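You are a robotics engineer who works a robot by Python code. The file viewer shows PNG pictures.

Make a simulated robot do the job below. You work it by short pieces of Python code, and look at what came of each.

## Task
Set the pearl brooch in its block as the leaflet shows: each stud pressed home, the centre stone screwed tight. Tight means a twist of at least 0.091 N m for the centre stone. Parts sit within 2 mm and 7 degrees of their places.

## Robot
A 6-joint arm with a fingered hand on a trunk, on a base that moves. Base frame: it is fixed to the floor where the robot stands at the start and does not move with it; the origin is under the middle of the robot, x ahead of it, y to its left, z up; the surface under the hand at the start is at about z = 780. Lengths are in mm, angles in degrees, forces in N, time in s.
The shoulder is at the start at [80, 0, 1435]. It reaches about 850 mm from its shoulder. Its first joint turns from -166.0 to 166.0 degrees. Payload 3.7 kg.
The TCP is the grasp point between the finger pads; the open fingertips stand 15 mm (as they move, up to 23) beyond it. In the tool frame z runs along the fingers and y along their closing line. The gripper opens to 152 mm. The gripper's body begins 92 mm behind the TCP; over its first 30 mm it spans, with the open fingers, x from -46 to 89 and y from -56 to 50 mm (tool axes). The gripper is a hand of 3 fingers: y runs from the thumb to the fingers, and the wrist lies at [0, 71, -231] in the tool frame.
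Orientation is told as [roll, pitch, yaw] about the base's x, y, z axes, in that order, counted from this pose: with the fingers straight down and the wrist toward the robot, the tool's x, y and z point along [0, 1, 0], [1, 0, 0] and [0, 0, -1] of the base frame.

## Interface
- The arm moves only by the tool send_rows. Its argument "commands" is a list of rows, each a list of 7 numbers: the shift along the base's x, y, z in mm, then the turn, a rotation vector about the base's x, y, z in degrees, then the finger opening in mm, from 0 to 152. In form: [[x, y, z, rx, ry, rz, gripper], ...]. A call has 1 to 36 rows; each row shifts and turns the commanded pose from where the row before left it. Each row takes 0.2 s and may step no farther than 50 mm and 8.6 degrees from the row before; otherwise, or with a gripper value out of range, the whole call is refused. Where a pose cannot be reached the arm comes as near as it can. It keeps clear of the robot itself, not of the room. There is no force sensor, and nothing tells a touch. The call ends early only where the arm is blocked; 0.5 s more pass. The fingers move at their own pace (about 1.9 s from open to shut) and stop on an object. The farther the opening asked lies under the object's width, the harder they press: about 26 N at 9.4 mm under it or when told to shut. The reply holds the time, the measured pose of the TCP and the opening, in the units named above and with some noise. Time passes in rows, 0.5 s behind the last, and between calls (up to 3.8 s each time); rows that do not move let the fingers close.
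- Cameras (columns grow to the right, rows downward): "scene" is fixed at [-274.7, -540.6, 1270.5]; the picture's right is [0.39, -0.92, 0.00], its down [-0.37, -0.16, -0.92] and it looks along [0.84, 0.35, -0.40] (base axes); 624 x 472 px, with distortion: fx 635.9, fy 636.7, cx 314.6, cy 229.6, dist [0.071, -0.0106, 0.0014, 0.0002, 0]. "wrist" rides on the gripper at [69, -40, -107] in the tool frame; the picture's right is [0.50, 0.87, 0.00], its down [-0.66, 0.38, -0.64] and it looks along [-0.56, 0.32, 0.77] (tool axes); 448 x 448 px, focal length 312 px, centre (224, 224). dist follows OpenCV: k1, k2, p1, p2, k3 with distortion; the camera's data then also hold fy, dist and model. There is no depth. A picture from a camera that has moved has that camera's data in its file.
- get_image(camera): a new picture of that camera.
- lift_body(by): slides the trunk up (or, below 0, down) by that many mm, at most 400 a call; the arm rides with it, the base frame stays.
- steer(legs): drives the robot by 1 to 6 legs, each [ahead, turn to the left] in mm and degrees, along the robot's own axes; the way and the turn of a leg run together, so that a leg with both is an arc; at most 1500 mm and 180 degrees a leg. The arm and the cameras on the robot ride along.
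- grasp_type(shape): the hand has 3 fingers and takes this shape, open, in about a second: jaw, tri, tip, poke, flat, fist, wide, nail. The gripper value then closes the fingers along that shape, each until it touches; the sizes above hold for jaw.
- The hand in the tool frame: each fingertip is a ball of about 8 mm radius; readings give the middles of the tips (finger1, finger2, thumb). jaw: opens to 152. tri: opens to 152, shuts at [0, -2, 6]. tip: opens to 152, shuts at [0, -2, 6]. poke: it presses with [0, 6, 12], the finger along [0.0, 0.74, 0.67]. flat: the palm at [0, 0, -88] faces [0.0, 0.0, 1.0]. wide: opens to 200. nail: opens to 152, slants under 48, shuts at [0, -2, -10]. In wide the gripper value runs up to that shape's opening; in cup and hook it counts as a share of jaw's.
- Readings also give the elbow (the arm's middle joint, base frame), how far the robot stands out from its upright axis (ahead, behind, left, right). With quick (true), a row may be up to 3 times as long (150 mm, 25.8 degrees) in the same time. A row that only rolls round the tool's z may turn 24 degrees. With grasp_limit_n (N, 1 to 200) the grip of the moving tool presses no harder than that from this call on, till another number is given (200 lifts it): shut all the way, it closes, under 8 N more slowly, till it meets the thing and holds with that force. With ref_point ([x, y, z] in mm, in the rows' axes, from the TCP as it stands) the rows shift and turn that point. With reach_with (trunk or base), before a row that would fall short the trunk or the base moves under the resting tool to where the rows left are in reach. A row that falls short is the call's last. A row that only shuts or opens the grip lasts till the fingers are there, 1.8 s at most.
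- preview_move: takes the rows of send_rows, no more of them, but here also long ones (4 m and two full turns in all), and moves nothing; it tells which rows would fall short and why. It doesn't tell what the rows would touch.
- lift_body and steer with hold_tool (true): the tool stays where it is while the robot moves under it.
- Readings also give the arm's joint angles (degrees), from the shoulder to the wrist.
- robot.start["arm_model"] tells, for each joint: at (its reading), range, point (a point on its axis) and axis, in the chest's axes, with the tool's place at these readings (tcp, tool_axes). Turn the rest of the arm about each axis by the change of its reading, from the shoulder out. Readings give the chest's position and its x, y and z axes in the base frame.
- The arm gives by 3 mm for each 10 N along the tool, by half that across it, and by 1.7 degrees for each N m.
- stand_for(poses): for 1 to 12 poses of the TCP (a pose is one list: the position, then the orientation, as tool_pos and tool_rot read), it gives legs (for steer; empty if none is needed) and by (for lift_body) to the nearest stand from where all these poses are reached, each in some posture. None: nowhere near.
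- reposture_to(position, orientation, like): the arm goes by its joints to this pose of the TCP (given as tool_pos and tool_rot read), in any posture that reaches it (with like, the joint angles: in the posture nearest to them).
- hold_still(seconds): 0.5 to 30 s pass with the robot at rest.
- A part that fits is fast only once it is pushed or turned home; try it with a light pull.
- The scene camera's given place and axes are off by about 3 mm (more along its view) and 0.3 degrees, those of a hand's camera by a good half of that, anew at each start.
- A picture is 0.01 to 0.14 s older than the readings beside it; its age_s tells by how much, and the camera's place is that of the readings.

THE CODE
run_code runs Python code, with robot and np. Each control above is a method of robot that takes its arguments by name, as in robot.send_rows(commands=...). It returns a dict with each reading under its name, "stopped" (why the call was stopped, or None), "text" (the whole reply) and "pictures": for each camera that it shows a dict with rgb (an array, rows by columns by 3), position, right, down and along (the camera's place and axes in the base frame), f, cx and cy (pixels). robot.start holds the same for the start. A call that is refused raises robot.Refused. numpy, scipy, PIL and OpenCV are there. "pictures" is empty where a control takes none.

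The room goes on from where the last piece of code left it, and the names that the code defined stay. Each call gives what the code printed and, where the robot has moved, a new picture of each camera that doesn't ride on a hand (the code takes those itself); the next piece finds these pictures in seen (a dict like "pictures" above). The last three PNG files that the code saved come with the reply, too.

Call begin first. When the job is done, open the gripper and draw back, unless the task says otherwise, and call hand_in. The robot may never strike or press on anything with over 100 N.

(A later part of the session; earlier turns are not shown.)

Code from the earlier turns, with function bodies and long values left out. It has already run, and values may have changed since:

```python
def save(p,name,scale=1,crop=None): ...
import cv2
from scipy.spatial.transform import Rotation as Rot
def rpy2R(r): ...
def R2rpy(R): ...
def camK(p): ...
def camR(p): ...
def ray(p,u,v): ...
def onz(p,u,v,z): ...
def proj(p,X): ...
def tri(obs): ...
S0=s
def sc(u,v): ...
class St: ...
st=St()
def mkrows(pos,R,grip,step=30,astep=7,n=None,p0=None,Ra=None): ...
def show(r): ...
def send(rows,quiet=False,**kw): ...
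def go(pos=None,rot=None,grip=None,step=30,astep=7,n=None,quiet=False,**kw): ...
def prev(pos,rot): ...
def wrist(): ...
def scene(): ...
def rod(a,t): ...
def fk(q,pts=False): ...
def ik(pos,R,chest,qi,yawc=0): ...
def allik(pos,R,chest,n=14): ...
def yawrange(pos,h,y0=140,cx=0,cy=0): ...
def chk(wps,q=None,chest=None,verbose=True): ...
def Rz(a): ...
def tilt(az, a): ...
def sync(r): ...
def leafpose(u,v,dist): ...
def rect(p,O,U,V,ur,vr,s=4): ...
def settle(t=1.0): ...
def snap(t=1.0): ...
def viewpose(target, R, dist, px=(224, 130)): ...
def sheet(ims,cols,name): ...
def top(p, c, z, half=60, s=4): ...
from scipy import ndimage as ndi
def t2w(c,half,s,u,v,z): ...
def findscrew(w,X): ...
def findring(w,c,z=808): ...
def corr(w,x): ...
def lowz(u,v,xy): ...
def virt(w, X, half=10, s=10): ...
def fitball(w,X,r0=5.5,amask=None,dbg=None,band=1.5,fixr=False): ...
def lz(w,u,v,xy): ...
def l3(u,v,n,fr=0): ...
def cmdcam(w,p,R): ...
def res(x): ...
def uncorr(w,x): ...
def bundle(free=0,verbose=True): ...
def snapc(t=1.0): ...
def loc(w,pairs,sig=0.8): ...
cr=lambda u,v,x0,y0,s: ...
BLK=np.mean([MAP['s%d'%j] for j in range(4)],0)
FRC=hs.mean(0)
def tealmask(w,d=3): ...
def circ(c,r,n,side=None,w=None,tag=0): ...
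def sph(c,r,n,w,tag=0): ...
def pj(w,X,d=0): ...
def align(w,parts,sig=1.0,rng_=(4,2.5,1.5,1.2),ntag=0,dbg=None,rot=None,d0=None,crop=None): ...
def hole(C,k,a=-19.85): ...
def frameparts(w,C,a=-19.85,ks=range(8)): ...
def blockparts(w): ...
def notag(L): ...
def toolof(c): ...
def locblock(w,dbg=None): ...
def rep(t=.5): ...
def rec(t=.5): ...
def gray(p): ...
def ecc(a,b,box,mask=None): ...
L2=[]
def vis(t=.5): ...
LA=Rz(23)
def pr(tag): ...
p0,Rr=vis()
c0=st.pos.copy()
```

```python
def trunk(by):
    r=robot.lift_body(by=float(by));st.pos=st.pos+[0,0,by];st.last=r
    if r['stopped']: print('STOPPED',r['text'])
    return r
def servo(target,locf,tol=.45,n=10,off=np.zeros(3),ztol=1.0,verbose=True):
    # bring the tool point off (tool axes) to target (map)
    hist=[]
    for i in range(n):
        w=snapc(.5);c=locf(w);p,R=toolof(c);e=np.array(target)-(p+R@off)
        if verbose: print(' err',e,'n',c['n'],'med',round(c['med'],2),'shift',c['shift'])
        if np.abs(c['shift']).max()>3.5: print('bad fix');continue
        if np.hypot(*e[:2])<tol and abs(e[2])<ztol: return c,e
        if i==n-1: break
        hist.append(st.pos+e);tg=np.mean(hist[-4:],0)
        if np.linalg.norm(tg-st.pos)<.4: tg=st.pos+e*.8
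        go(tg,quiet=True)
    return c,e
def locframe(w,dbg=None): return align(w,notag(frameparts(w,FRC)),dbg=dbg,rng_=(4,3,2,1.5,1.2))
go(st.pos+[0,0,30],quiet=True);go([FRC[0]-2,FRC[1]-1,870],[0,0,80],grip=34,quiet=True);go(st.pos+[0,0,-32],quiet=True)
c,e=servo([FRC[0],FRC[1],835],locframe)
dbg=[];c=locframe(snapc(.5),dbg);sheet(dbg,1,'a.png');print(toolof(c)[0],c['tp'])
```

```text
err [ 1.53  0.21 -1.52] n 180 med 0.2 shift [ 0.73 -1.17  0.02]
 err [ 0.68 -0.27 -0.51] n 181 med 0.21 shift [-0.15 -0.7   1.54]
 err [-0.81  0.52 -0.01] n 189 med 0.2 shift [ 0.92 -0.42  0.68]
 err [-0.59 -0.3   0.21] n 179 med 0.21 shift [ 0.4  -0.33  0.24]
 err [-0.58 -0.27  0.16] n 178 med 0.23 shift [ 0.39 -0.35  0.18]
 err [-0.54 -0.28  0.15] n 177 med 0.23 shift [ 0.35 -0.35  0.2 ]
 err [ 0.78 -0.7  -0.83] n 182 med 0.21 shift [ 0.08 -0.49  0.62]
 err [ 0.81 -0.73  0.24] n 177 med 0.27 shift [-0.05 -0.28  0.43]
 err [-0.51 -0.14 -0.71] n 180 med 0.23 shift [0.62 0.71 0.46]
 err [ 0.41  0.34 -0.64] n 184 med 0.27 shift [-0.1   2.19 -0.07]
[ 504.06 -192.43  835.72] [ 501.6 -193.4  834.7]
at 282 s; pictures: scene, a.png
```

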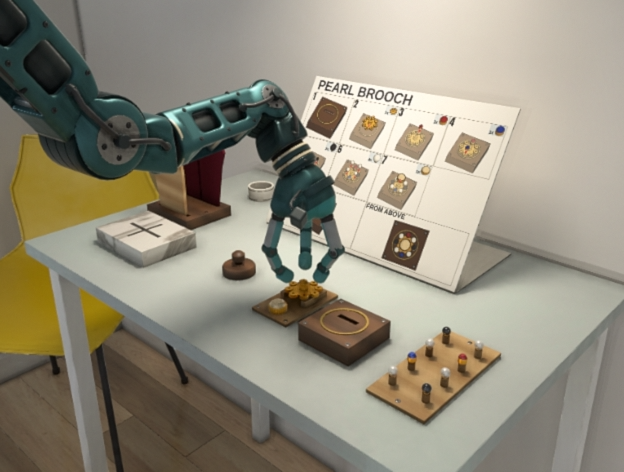

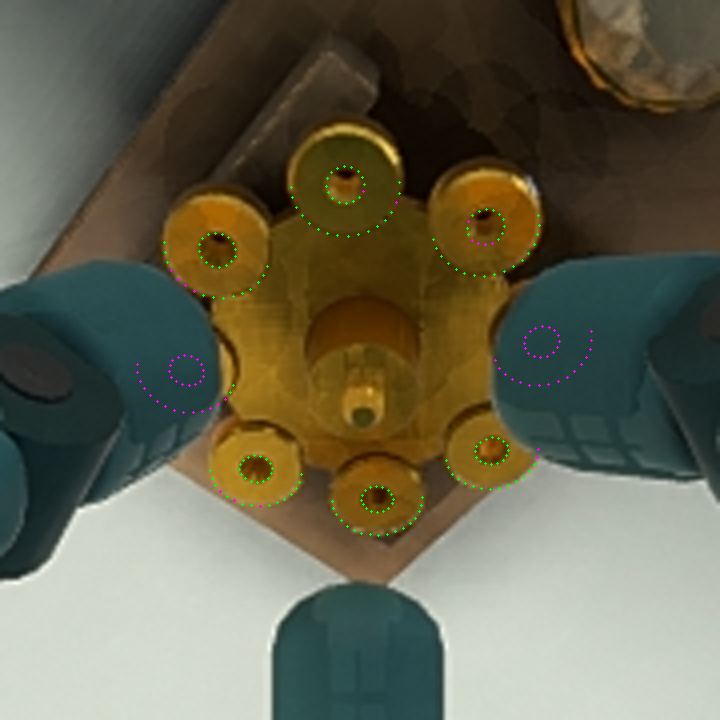

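```python
go(grip=22,quiet=True)
dbg=[]
def fr(tag,d=None):
    w=snapc(.5);c=locframe(w,d);p,R=toolof(c);print(tag,'cmd',st.pos,'vis',p,'vis-cmd',p-st.pos,'read',w['tp'],'open',w['op'],'tips',w['tips'].tolist(),c['n']);return c
fr('start')
for by in [-10,-5,-3,-2,-1]:
    trunk(by);c=fr(by,dbg)
sheet(dbg[-2:],2,'a.png')
```

```text
start cmd [ 502.99 -193.87  836.23] vis [ 504.15 -192.41  835.58] vis-cmd [ 1.16  1.46 -0.65] read [ 501.7 -193.4  834.8] open 21.5 tips [[17.0, 9.9, 6.4], [-17.4, 10.0, 5.1], [-0.6, -18.6, 6.6]] 152
-10 cmd [ 502.99 -193.87  826.23] vis [ 504.07 -192.48  825.9 ] vis-cmd [ 1.08  1.39 -0.33] read [ 503.4 -193.3  825.3] open 21.5 tips [[17.0, 9.9, 6.4], [-17.4, 10.0, 5.1], [-0.6, -18.6, 6.6]] 136
-5 cmd [ 502.99 -193.87  821.23] vis [ 503.73 -192.7   821.22] vis-cmd [ 0.74  1.16 -0.01] read [ 503.9 -193.2  820.8] open 21.5 tips [[17.0, 9.9, 6.4], [-17.4, 10.0, 5.1], [-0.6, -18.6, 6.6]] 108
-3 cmd [ 502.99 -193.87  818.23] vis [ 503.57 -192.68  818.29] vis-cmd [0.58 1.19 0.06] read [ 503.7 -193.5  818.1] open 21.5 tips [[17.0, 9.9, 6.4], [-17.4, 10.0, 5.1], [-0.6, -18.6, 6.6]] 93
-2 cmd [ 502.99 -193.87  816.23] vis [ 503.75 -192.68  817.94] vis-cmd [0.76 1.19 1.71] read [ 503.5 -193.7  816.4] open 21.6 tips [[17.0, 9.9, 6.4], [-17.4, 10.0, 5.1], [-0.6, -18.6, 6.6]] 93
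-1 cmd [ 502.99 -193.87  815.23] vis [ 503.86 -192.73  817.84] vis-cmd [0.87 1.14 2.61] read [ 503.7 -193.7  816.1] open 23.3 tips [[16.1, 8.6, 6.1], [-16.8, 10.8, 6.5], [-0.6, -18.6, 6.6]] 92
at 289 s; pictures: scene, a.png
```

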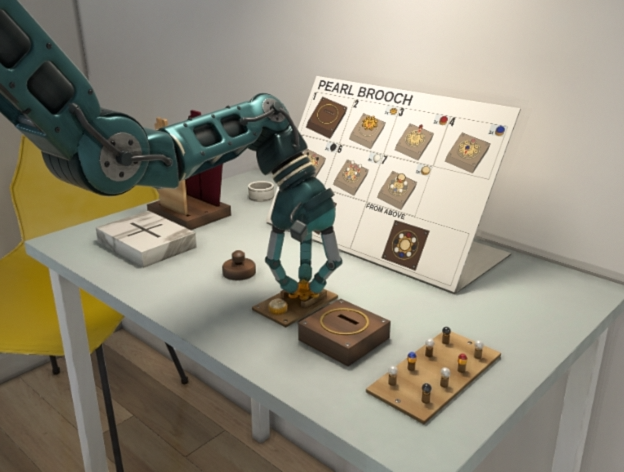

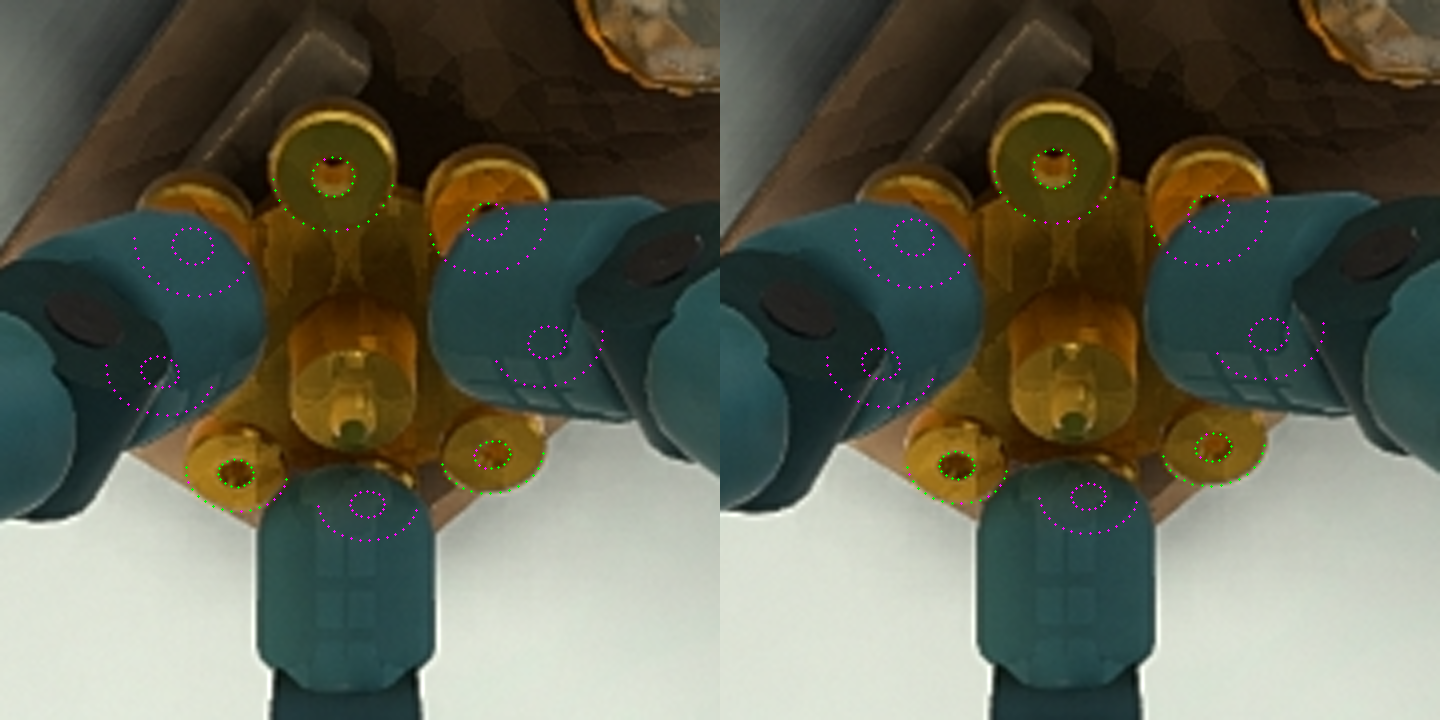

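```python
trunk(3);c=fr('up')
go(grip=0,grasp_limit_n=12);dbg=[];c=fr('closed',dbg);Wg=c
sheet(dbg,1,'a.png')
```

```text
up cmd [ 502.99 -193.87  818.23] vis [ 503.95 -192.73  818.49] vis-cmd [0.97 1.14 0.26] read [ 503.8 -193.8  816.8] open 20.8 tips [[16.9, 10.3, 6.6], [-16.8, 10.8, 6.5], [-0.2, -19.2, 7.1]] 95
t 291.4 pos [503.7, -193.9, 816.9] rot [-0.2, -0.1, 80.0] open 6.1 stop None J [15.9, 27.7, 0.0, 65.5, -39.7, -88.6, -96.5]
closed cmd [ 502.99 -193.87  818.23] vis [ 503.75 -193.08  818.11] vis-cmd [ 0.77  0.78 -0.12] read [ 503.7 -193.7  816.5] open 6.9 tips [[10.9, 7.3, 7.1], [-11.3, 7.5, 5.7], [-0.4, -10.5, 6.2]] 97
at 292 s; pictures: scene, a.png
```

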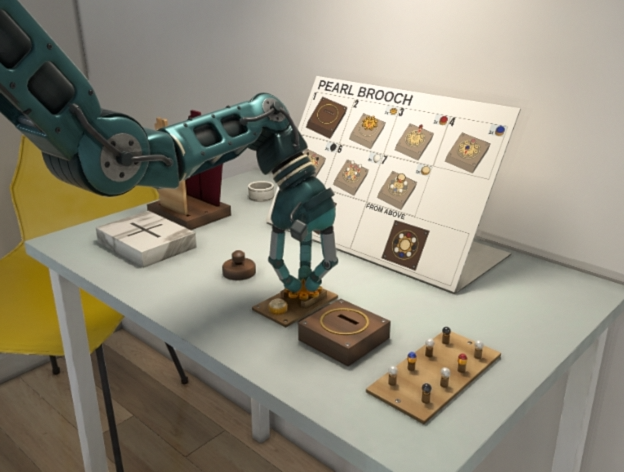

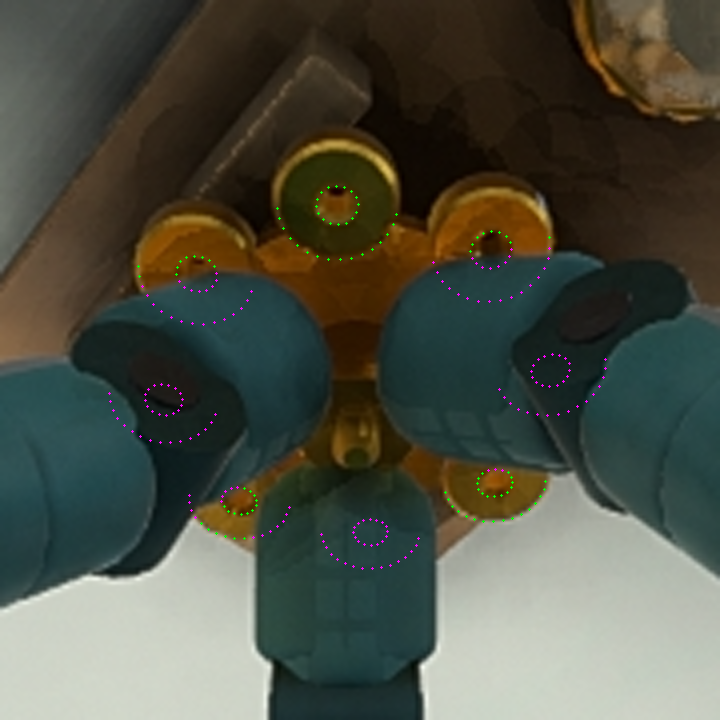

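```python
trunk(4);w=snapc(.5);print(w['op'],w['tips'],w['tp'])
def crop(w,box=(124,80,324,280),s=4): return cv2.resize(np.asarray(w['rgb'])[box[1]:box[3],box[0]:box[2]],None,fx=s,fy=s,interpolation=cv2.INTER_CUBIC)
sheet([crop(Wg),crop(w)],2,'a.png')
```

```text
7.0 [[ 10.6   7.    6.1]
 [-10.8   6.8   5.8]
 [ -0.4 -10.5   6.2]] [ 503.5 -193.4  821. ]
at 293 s; pictures: scene, a.png
```

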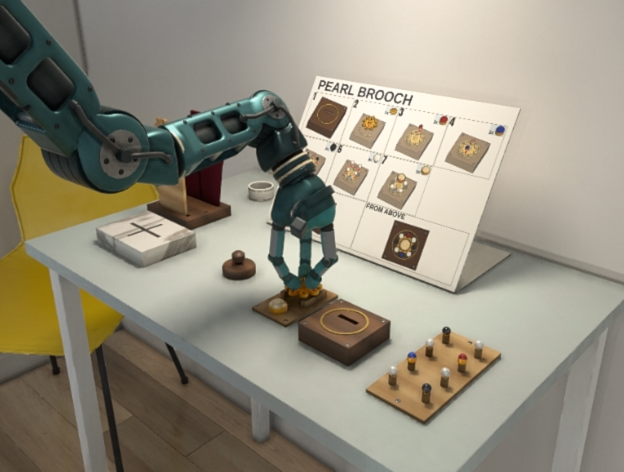

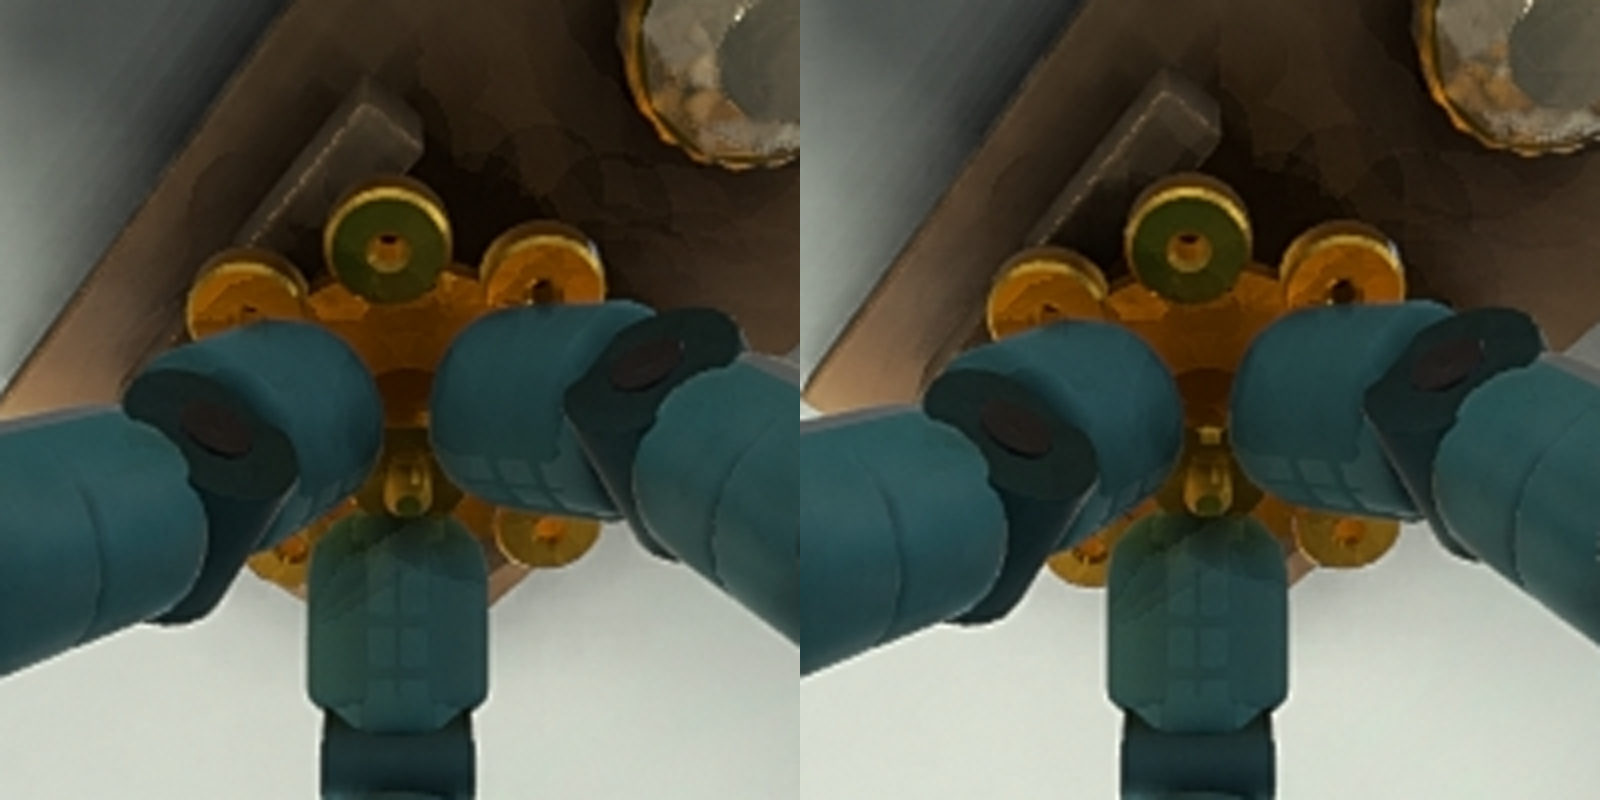

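```python
def inhand_frame(w,off0,a0,dbg=None):
    p,R=toolof(w);C=p+R@off0;a=a0+R2rpy(R)[2]
    c=align(w,notag(frameparts(w,C,a)),rot=C,dbg=dbg,rng_=(3,2,1.5,1.2),sig=.6)
    p2,_=toolof(c);return R.T@(C-p2),a0+c['x'][3],c
p,R=toolof(Wg);off0=R.T@(FRC-p);a0=-19.85-R2rpy(R)[2];print(off0,a0)
print(inhand_frame(Wg,off0,a0)[:2]);print(inhand_frame(snapc(2),off0,a0)[:2])
trunk(28);dbg=[];w=snapc(1);o,a,c=inhand_frame(w,off0,a0,dbg);print(o,a,w['op'])
s=scene();u,v=proj(s,w['tp'])[0].astype(int)
sheet([dbg[0],cv2.resize(np.asarray(s['rgb'])[v-30:v+60,u-45:u+45],None,fx=8,fy=8,interpolation=cv2.INTER_CUBIC)],2,'a.png')
```

```text
[-0.48  1.02 17.51] -99.90702298396943
(array([-0.37,  0.96, 17.39]), np.float64(-99.37840612243419))
(array([-0.19,  0.87, 17.11]), np.float64(-99.54227698411414))
[-0.11  0.93 17.2 ] -100.03456843513669 7.0
at 297 s; pictures: scene, a.png
```

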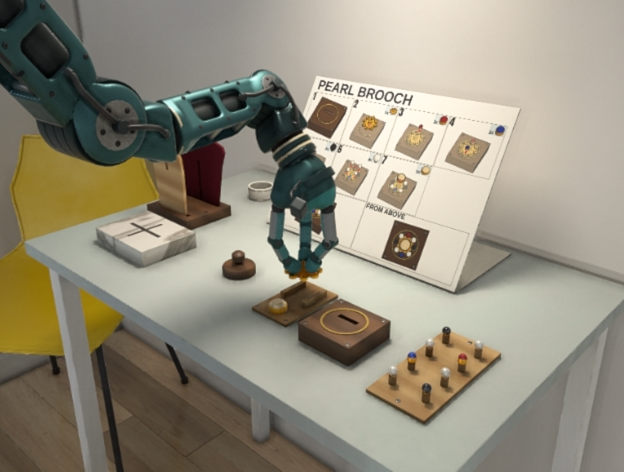

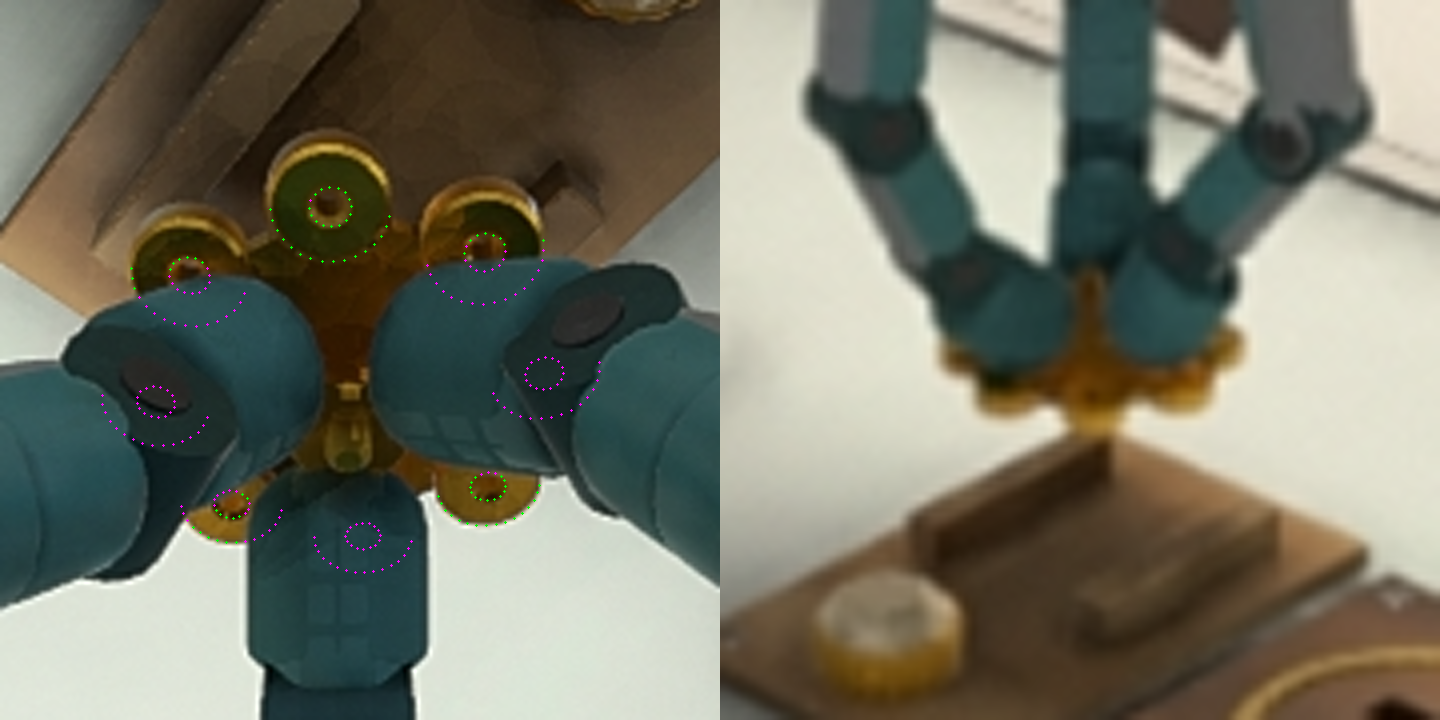

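```python
OFF_F=np.array([-0.15,0.92,17.3])
def cull(w,parts,occ):
    # drop samples hidden by convex occluders (lists of 3D points)
    M=np.zeros((448,448),np.uint8)
    for O in occ: cv2.fillConvexPoly(M,cv2.convexHull(np.round(pj(w,np.array(O))).astype(np.int32)),1)
    M=ndi.binary_dilation(M,iterations=4);out=[]
    for P,N,T in parts:
        ii=np.clip(np.round(pj(w,P)).astype(int),0,447);k=~M[ii[:,1],ii[:,0]];out.append((P[k],N[k],T[k]))
    return out
def cylpts(c,r,z0,z1): return np.r_[circ([c[0],c[1],z0],r,24)[0],circ([c[0],c[1],z1],r,24)[0]]
def locblock_f(w,dbg=None):
    p,R=toolof(w);C=p+R@OFF_F
    occ=[cylpts(hole(C,k),6.4,C[2]-4.7,C[2]) for k in range(8)]+[cylpts(C,21,C[2]-4.7,C[2])]
    return align(w,cull(w,notag(blockparts(w)),occ),dbg=dbg,crop=(224,170))
tgt=np.array([BLK[0],BLK[1],825.])
go(np.r_[(tgt-st.R@OFF_F)[:2]-[1.5,1.2],st.pos[2]],step=8)
c,e=servo(tgt,locblock_f,off=OFF_F,n=8,ztol=1.5)
dbg=[];w=snapc(.5);c=locblock_f(w,dbg);print(c['sd']);o,a,_=inhand_frame(c,off0,a0,dbg);print(o,a,a+R2rpy(toolof(c)[1])[2]);sheet(dbg,2,'a.png')
```

```text
t 300.5 pos [425.4, -287.0, 851.2] rot [-0.2, -0.2, 80.0] open 7.0 stop None J [31.4, 20.8, 0.0, 76.6, -37.0, -82.3, -111.1]
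 err [ 0.68 -2.18 -8.23] n 115 med 0.12 shift [0.16 0.56 0.83]
 err [0.12 1.44 0.62] n 104 med 0.19 shift [-0.5   1.35 -0.51]
 err [-0.43  0.06 -0.02] n 109 med 0.17 shift [-0.79  0.27  0.63]
[0.05 0.04 0.14]
[-0.48  0.91 17.27] -99.6359663580741 -19.654490267751015
at 304 s; pictures: scene, a.png
```

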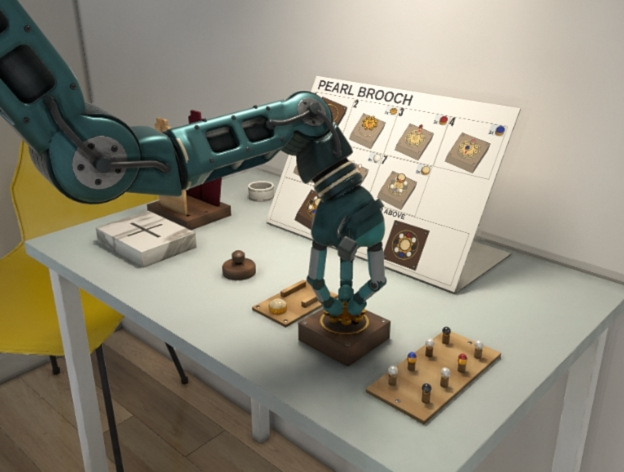

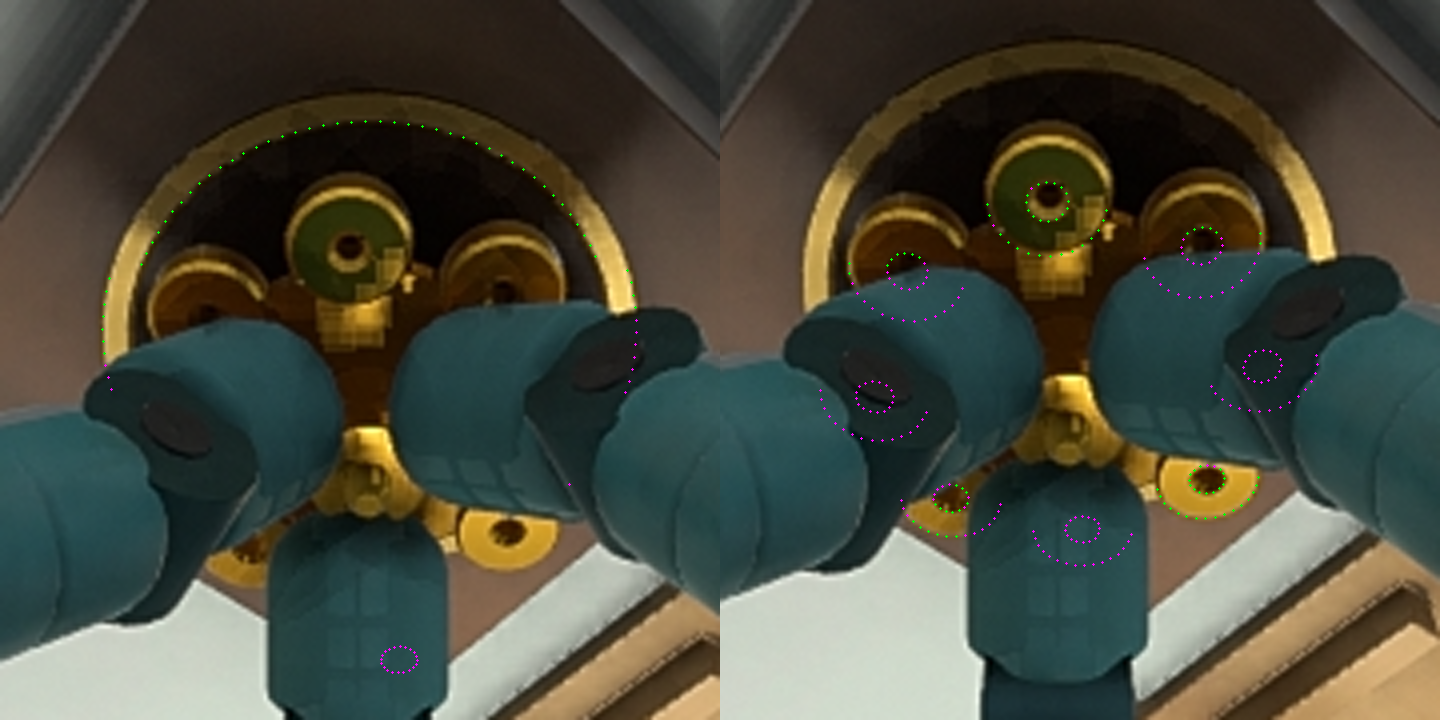

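```python
def fb(tag,d=None):
    w=snapc(.5);c=locblock_f(w,d);p,R=toolof(c);o,a,_=inhand_frame(c,OFF_F,a0)
    print(tag,'vis-cmd',p-st.pos,'frame at',p+R@o-np.r_[BLK[:2],0],'inhand',o,round(a,1),'read z',w['tp'][2],'open',w['op'],'rot',R2rpy(R));return c,p
c,p=fb('start');b0=(p-st.pos)[2];dbg=[]
for by in [-4,-2,-2,-2,-2]:
    trunk(by);c,p=fb(by,dbg)
    if (p-st.pos)[2]-b0>1.5: print('resists');break
sheet(dbg[-2:],2,'a.png')
```

```text
start vis-cmd [1.17 2.5  0.1 ] frame at [  0.97  -0.22 824.95] inhand [-0.68  0.9  17.47] -99.4 read z 840.9 open 7.5 rot [-0.12 -0.21 79.98]
-4 vis-cmd [1.22 2.41 0.  ] frame at [  0.31  -0.31 821.97] inhand [ 0.02  0.74 16.35] -99.8 read z 838.1 open 6.8 rot [-0.12 -0.34 79.96]
-2 vis-cmd [ 1.2   2.37 -0.18] frame at [  0.84  -0.35 819.07] inhand [-0.5   0.86 17.06] -99.4 read z 835.2 open 8.0 rot [-0.18 -0.24 79.93]
-2 vis-cmd [ 1.15  2.36 -0.45] frame at [  0.39  -0.37 817.37] inhand [-0.13  0.83 16.49] -99.7 read z 833.0 open 7.2 rot [-0.13 -0.07 79.93]
-2 vis-cmd [1.2  2.24 0.2 ] frame at [  0.11  -0.36 816.73] inhand [ 0.24  0.85 15.79] -99.9 read z 832.0 open 8.2 rot [-0.18 -0.23 79.98]
-2 vis-cmd [1.29 2.15 0.05] frame at [  0.39  -0.44 814.42] inhand [ 0.05  0.91 15.95] -99.7 read z 830.0 open 8.5 rot [-0.19 -0.19 79.93]
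at 311 s; pictures: scene, a.png
```

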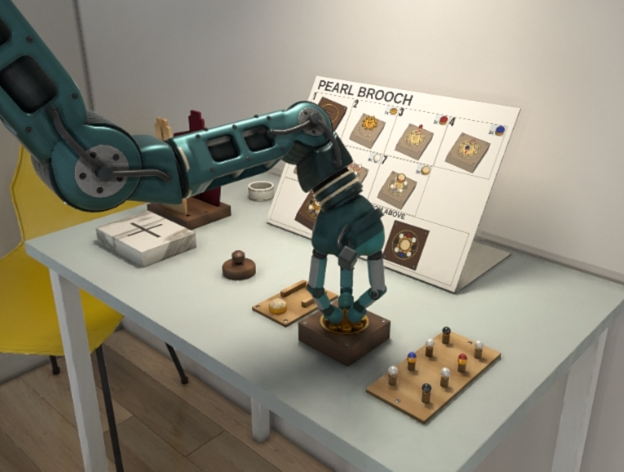

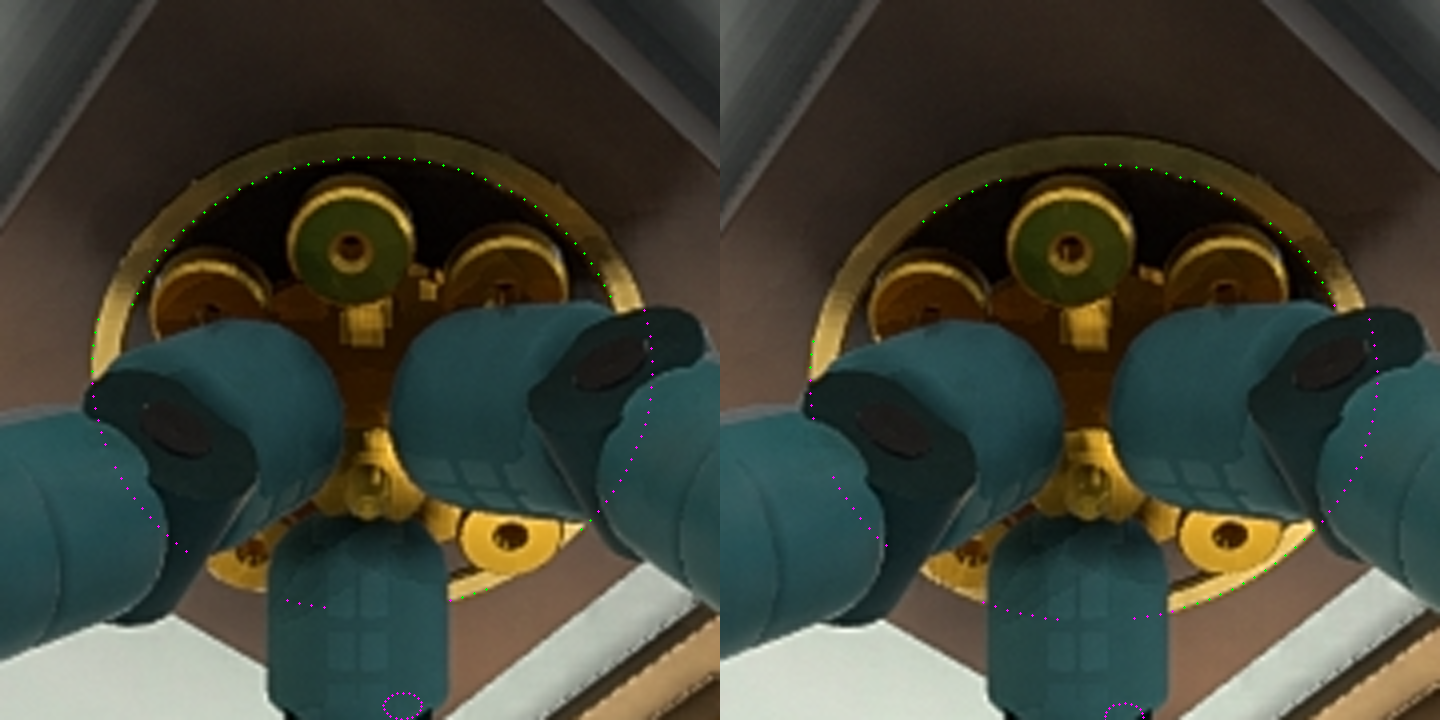

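```python
dbg=[]
for by in [-1.5,-1.5,-1.5,-1.5]:
    trunk(by);c,p=fb(by,dbg)
    if (p-st.pos)[2]-b0>2.8: print('resists');break
sheet(dbg[-2:],2,'a.png')
```

```text
-1.5 vis-cmd [1.24 2.04 0.78] frame at [  1.58  -0.05 811.25] inhand [-1.06  1.62 18.36] -99.4 read z 828.9 open 6.6 rot [-0.23 -0.16 79.9 ]
-1.5 vis-cmd [1.26 1.94 2.09] frame at [  1.38  -0.19 811.64] inhand [-0.82  1.57 17.77] -99.5 read z 827.6 open 7.4 rot [-0.33 -0.09 79.89]
-1.5 vis-cmd [1.27 2.04 3.39] frame at [  1.53  -0.08 811.28] inhand [-0.97  1.6  17.93] -99.4 read z 827.5 open 7.3 rot [-0.31 -0.1  79.91]
resists
at 315 s; pictures: scene, a.png
```

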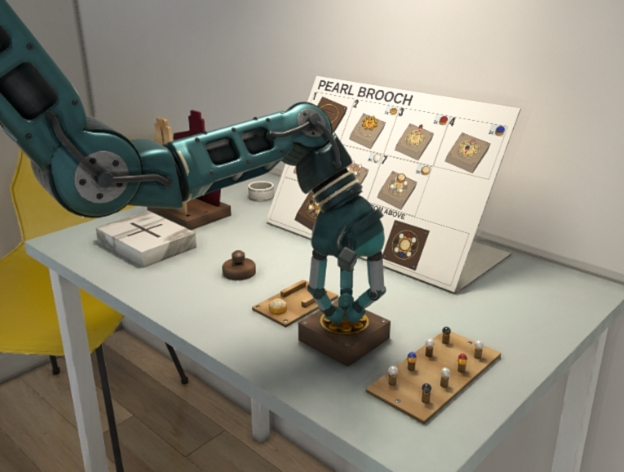

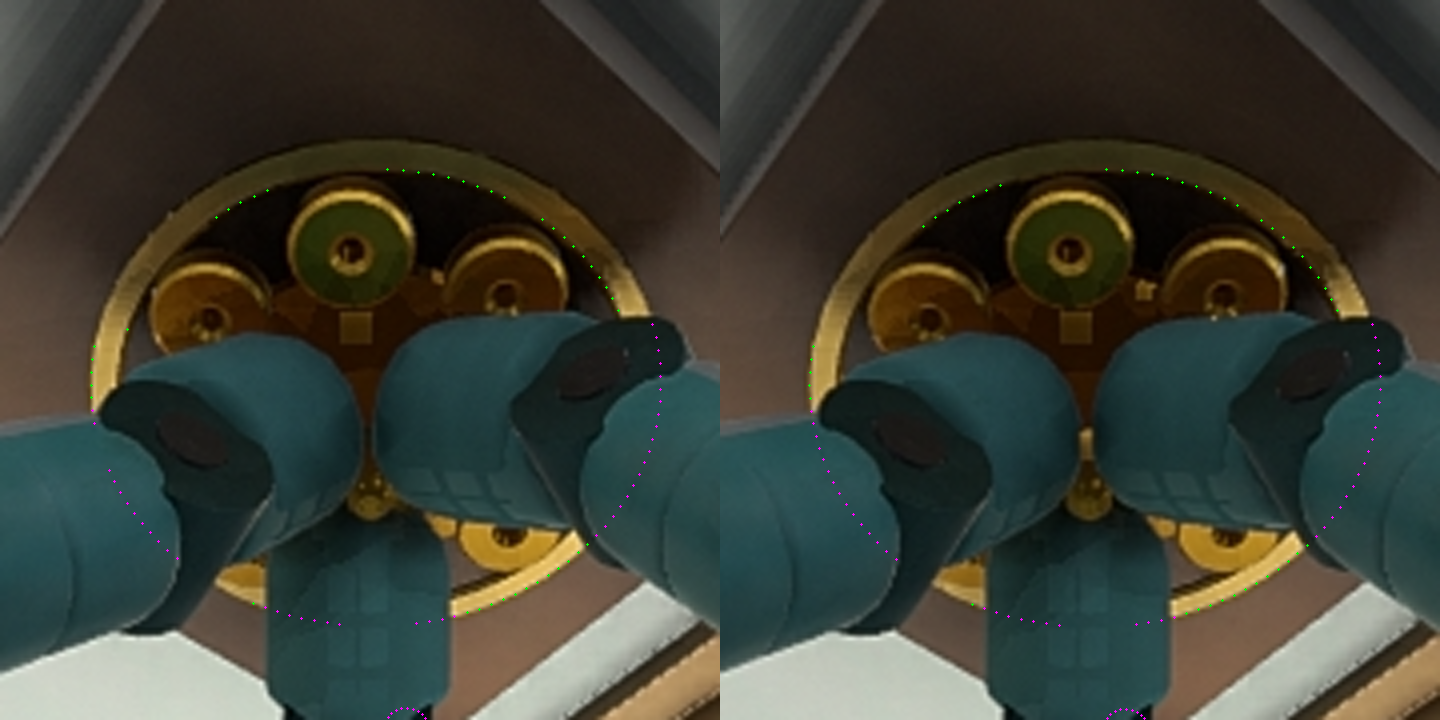

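```python
print(c['tips'])
trunk(3.5);go(grip=30,quiet=True);trunk(25);go(grip=70,quiet=True)
def survey(dbg=None,C0=None,a0=-19.85,ks=range(8)):
    w=snapc(.5);c=locblock(w,dbg);C0=np.r_[BLK[:2],812.8] if C0 is None else C0
    c2=align(c,notag(frameparts(c,C0,a0,ks)),rot=C0,dbg=dbg,rng_=(3,2,1.5,1.2))
    print('frame',C0-c2['shift']-np.r_[BLK[:2],0],a0+c2['x'][3],c['n'],c['med'],c2['med']);return c,C0-c2['shift']
dbg=[];c,C=survey(dbg);sheet(dbg,2,'a.png')
```

```text
[[ 10.2   5.5   4.8]
 [-10.6   6.1   5.4]
 [  0.9  -8.7   5.4]]
frame [  0.69  -0.53 812.34] -19.91778324349147 155 0.07718817736867761 0.29072326249112324
at 320 s; pictures: scene, a.png
```

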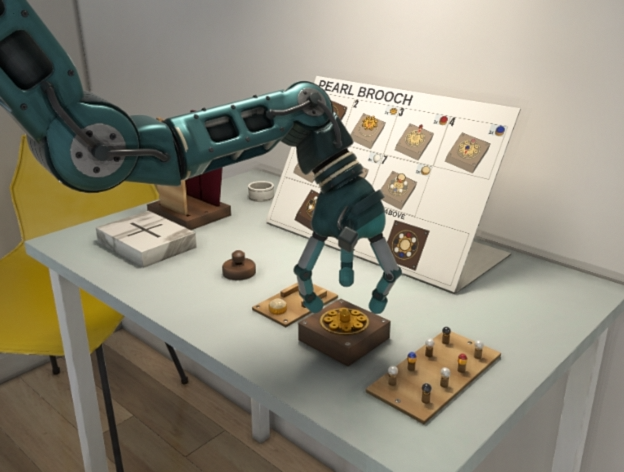

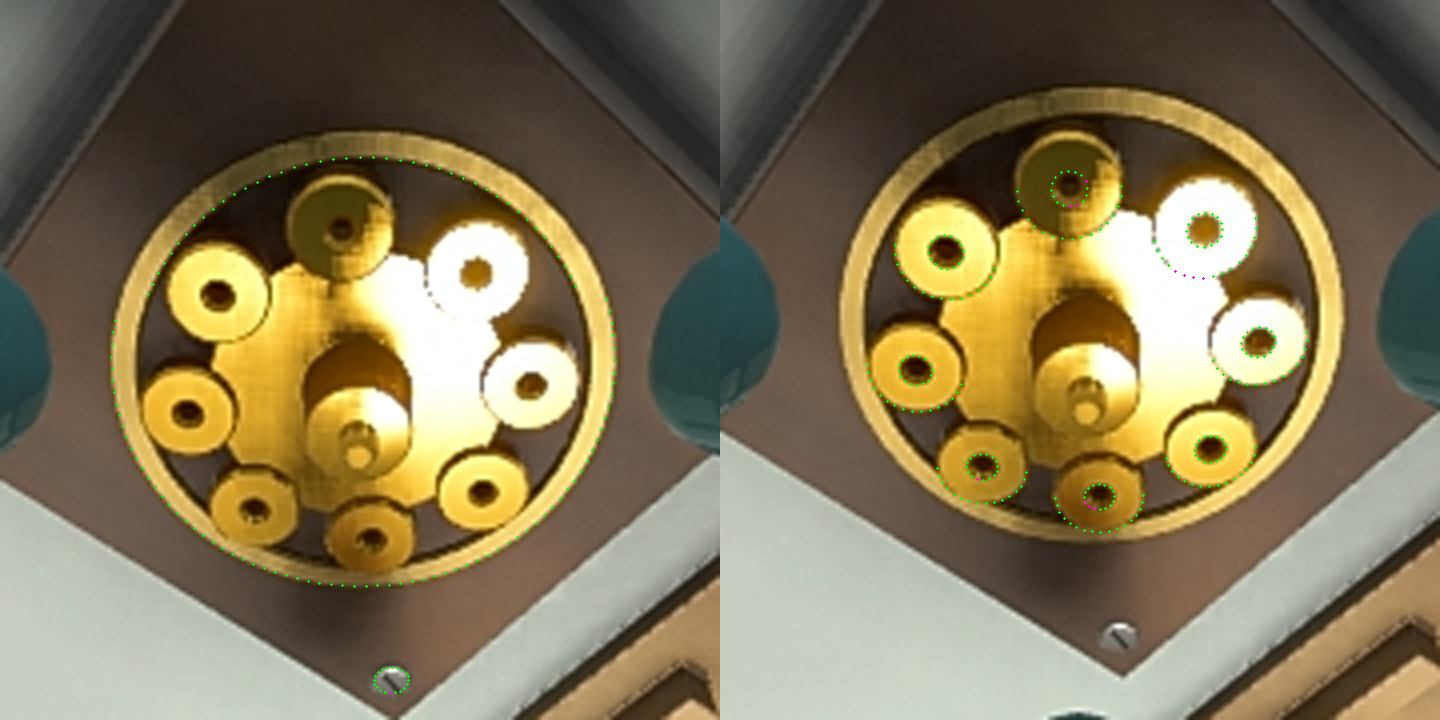

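```python
go(grip=30,quiet=True,grasp_limit_n=12)
w=snapc(.5);c=locblock(w);p,R=toolof(c);print(p,p-st.pos)
trunk(831-p[2]);w=snapc(.5);print(w['tp'],st.pos)
for i in range(2):
    trunk(-3.5);w=snapc(.5);print(w['tp'],st.pos,w['tips'].tolist())
trunk(32);go(grip=70,quiet=True);c,C=survey()
print(st.last['chest position'])
for tp_,yaw,t in [([110,-385,1170],113,15),([150,-360,1150],113,15),([150,-360,1150],113,0)]:
    R=tilt(23,-t)@rpy2R([0,0,yaw]);print(proj(S0,tp_));chk([([400,-286,950],[0,0,90]),([250,-340,1100],[0,0,100]),(tp_,R)])
```

```text
[ 426.61 -287.78  854.42] [1.07 2.06 0.11]
[ 427.  -289.   829.9] [ 425.54 -289.84  830.89]
[ 426.2 -289.6  828.2] [ 425.54 -289.84  827.39] [[19.4, 11.6, 5.5], [-19.6, 11.8, 6.1], [-0.4, -23.2, 5.7]]
[ 426.5 -289.5  827. ] [ 425.54 -289.84  823.89] [[16.9, 9.9, 3.7], [-16.6, 9.8, 4.4], [0.6, -19.0, 4.1]]
frame [  0.72  -0.52 812.21] -19.862124569482177 158 0.07299218043788841 0.3051039816003934
[-0.4, -0.1, 1401.0]
[[322.79 115.13]]
[ 400. -286.  950.] [ 0. -0. 90.] q [  34.   18.    0.  100.  -32.  -93. -133.] worst 0.0
[ 250. -340. 1100.] [  0.   0. 100.] q [  59.   24.    0.  132.  -15. -115. -171.] worst 6.3
[ 110. -385. 1170.] [ 15.   0. 113.] q [  94.   29.    0.  139.   22. -115. -172.] worst 108.3
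[[311.67 126.83]]
[ 400. -286.  950.] [ 0. -0. 90.] q [  34.   18.    0.  100.  -32.  -93. -133.] worst 0.0
[ 250. -340. 1100.] [  0.   0. 100.] q [  59.   24.    0.  132.  -15. -115. -171.] worst 6.3
[ 150. -360. 1150.] [ 15.   0. 113.] q [  81.   24.    0.  141.    8. -115. -172.] worst 99.9
[[311.67 126.83]]
[ 400. -286.  950.] [ 0. -0. 90.] q [  34.   18.    0.  100.  -32.  -93. -133.] worst 0.0
[ 250. -340. 1100.] [  0.   0. 100.] q [  59.   24.    0.  132.  -15. -115. -171.] worst 6.3
[ 150. -360. 1150.] [  0.   0. 113.] q [  89.   25.    0.  139.   23. -115. -172.] worst 60.9
at 328 s; pictures: scene
```

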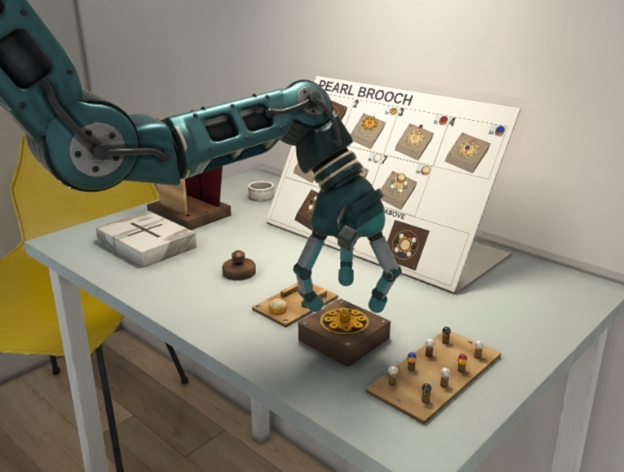

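```python
ch=st.last['chest position'];qn=st.last['joint angles']
for tp_ in [[130,-450,1150],[160,-470,1130]]:
    los=np.array(tp_)-S0['position'];D=np.linalg.norm(los);los/=D;print(D,proj(S0,tp_))
    for a in [20,40,60,80]:
        xz=-los;h=np.cross(los,[0,0,1.]);h/=np.linalg.norm(h);dn=np.cross(los,h)
        z=np.cos(np.radians(a))*dn+np.sin(np.radians(a))*h;R=np.c_[xz,np.cross(z,xz),z]
        q,e=ik(tp_,R,ch,[80,10,0,120,0,-70,-150]);print(a,R2rpy(R),q,round(e,1))
        R2_=R@Rz(60);q,e=ik(tp_,R2_,ch,[80,10,0,120,0,-70,-100]);print('   ',R2rpy(R2_),q,round(e,1))
```

```text
431.8688458316946 [[425.01 147.3 ]]
20 [ 17.18  19.17 108.42] [  68.95   16.83    0.    131.75  -26.58  -82.29 -172.  ] 81.0
    [-9.12 23.94 43.56] [  66.19   27.76    0.    124.02  -54.53 -100.51 -145.5 ] 0.0
40 [ 20.77  38.12 115.8 ] [  67.86    0.88    0.    136.56  -29.97  -52.58 -172.  ] 58.0
    [-28.24  33.39  39.92] [  66.53   13.22    0.    134.97  -50.89  -81.94 -131.43] 0.0
60 [ 30.16  56.27 128.41] [  73.9    -9.45    0.    133.28  -26.48  -21.26 -172.  ] 38.1
    [-50.42  41.11  32.  ] [  69.22   -2.21    0.    135.93  -55.2   -55.29 -107.97] 0.0
80 [ 59.14  71.03 160.33] [  92.6   -12.26    0.    123.36  -66.13   23.32 -122.  ] 0.0
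    [-76.21  45.6   19.75] [ 74.43 -11.7    0.   126.56 -86.83 -31.69 -60.15] 0.0
462.26475098151275 [[461.46 166.68]]
20 [ 18.75  19.02 105.54] [  64.56   20.49    0.    121.98  -32.26  -80.55 -172.  ] 58.6
    [-8.28 25.22 40.51] [  61.91   29.32    0.    112.99  -60.26  -98.12 -136.15] 0.0
40 [ 22.61  37.76 113.53] [  64.83    5.65    0.    129.13  -32.91  -53.92 -172.  ] 38.0
    [-27.4   34.71  37.  ] [  60.86   15.41    0.    124.22  -60.46  -80.79 -122.26] 0.0
60 [ 32.54  55.59 126.99] [  70.87   -5.2     0.    127.36  -29.2   -22.52 -172.  ] 18.3
    [-49.74  42.51  29.05] [ 62.01   1.66   0.   125.75 -68.81 -58.79 -97.74] 0.0
80 [ 61.44  69.75 159.11] [  81.97   -9.69    0.    116.7   -39.94   15.35 -155.94] 0.0
    [-75.94  47.08  16.55] [ 66.06  -6.79   0.   117.2  -97.8  -42.15 -53.85] 0.0
at 328 s; pictures: none, as the robot has not moved
```

```python
tp_=np.array([160,-470,1130.]);los=tp_-S0['position'];los/=np.linalg.norm(los);a=40
xz=-los;h=np.cross(los,[0,0,1.]);h/=np.linalg.norm(h);dn=np.cross(los,h);z=np.cos(np.radians(a))*dn+np.sin(np.radians(a))*h;Rp=np.c_[xz,np.cross(z,xz),z]@Rz(60)
wp=[([420,-290,930],[0,0,75]),([330,-400,1000],[-15,18,55]),(tp_,Rp)]
if chk(wp)<1:
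    for p_,r_ in wp: go(p_,r_,quiet=True)
    PROF=[]
    for sh,g in [('jaw',12),('jaw',27),('nail',27)]:
        if sh=='nail': robot.grasp_type(shape='nail')
        go(grip=g,quiet=True);w=snapc(1)
        ss=[scene() for i in range(4)];s=dict(ss[0]);s['rgb']=np.mean([x['rgb'] for x in ss],0).astype(np.uint8);PROF.append((w,s))
    robot.grasp_type(shape='jaw');st.grip=152;go(grip=40,quiet=True)
    ims=[]
    for w,s in PROF:
        R=rpy2R(w['tr']);R1=R@Rz(-60)
        im=rect(s,w['tp'],R1[:,1],R1[:,2],(-30,50),(-45,25),8).copy()
        for t in range(-40,51,10):
            cv2.line(im,((t+30)*8,0),((t+30)*8,559),(255,0,0) if t==0 else (90,90,90),1);cv2.line(im,(0,(t+45)*8),(639,(t+45)*8),(255,0,0) if t==0 else (90,90,90),1)
        for tp in w['tips']:
            q=Rz(60)@tp;cv2.circle(im,(int((q[1]+30)*8),int((q[2]+45)*8)),64,(255,255,0),1)
        ims.append(im)
    sheet(ims,3,'a.png')
```

```text
[ 420. -290.  930.] [ 0. -0. 75.] q [  32.   23.    0.   88.  -38.  -96. -116.] worst 0.0
[ 330. -400. 1000.] [-15.  18.  55.] q [  42.   17.    0.  103.  -54.  -90. -110.] worst 0.0
[ 160. -470. 1130.] [-27.  35.  37.] q [  61.   15.    0.  124.  -60.  -81. -122.] worst 0.0
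at 346 s; pictures: scene, a.png
```

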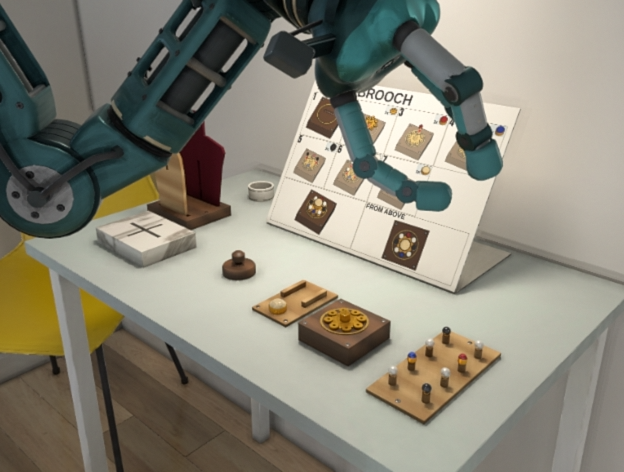

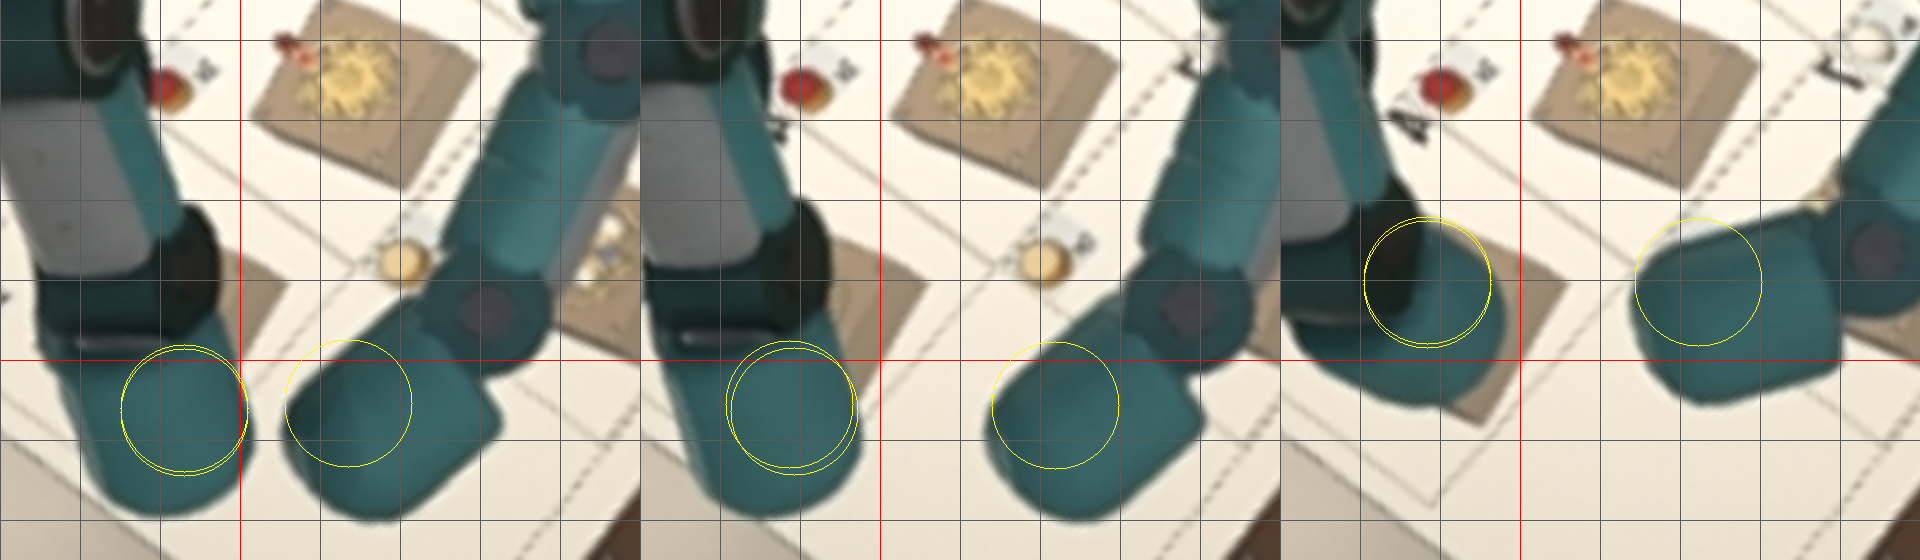

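```python
for p_,r_ in wp[::-1][1:]: go(p_,r_,grip=90,quiet=True)
r=robot.lift_body(by=-25);st.pos=st.pos+[0,0,-25];st.last=r
BV=[];dbg=[]
for yaw,t,az,dist,px in [(45,0,0,160,(224,150)),(85,0,0,160,(224,170)),(122,0,0,160,(224,150)),(70,30,10,165,(224,150))]:
    R=tilt(az,t)@rpy2R([0,0,yaw]);p=viewpose(np.r_[BLK[:2],813],R,dist,px)
    lowest=(p+np.array([[46,27,6],[-46,27,6],[0,-53,6.]])@R.T)[:,2].min()-12
    if lowest<826: p[2]+=826-lowest
    if chk([(p,R)],verbose=False)>1: print('skip');continue
    go(p,R,quiet=True);settle(1);c,C=survey(dbg);BV.append(c)
sheet(dbg[1::2],2,'a.png')
```

```text
frame [  0.6   -0.89 812.45] -19.5968637479515 183 0.15109999587567896 0.20325384976245184
frame [  0.76  -0.41 812.19] -19.860449372442655 181 0.08764656623029916 0.2850473830029809
frame [  0.3  -0.1 812.3] -19.991722948405958 184 0.1479249872455227 0.31112983591112453
frame [  1.    -0.56 812.7 ] -19.81815001358864 180 0.1394537279102642 0.199015582622365
at 363 s; pictures: scene, a.png
```

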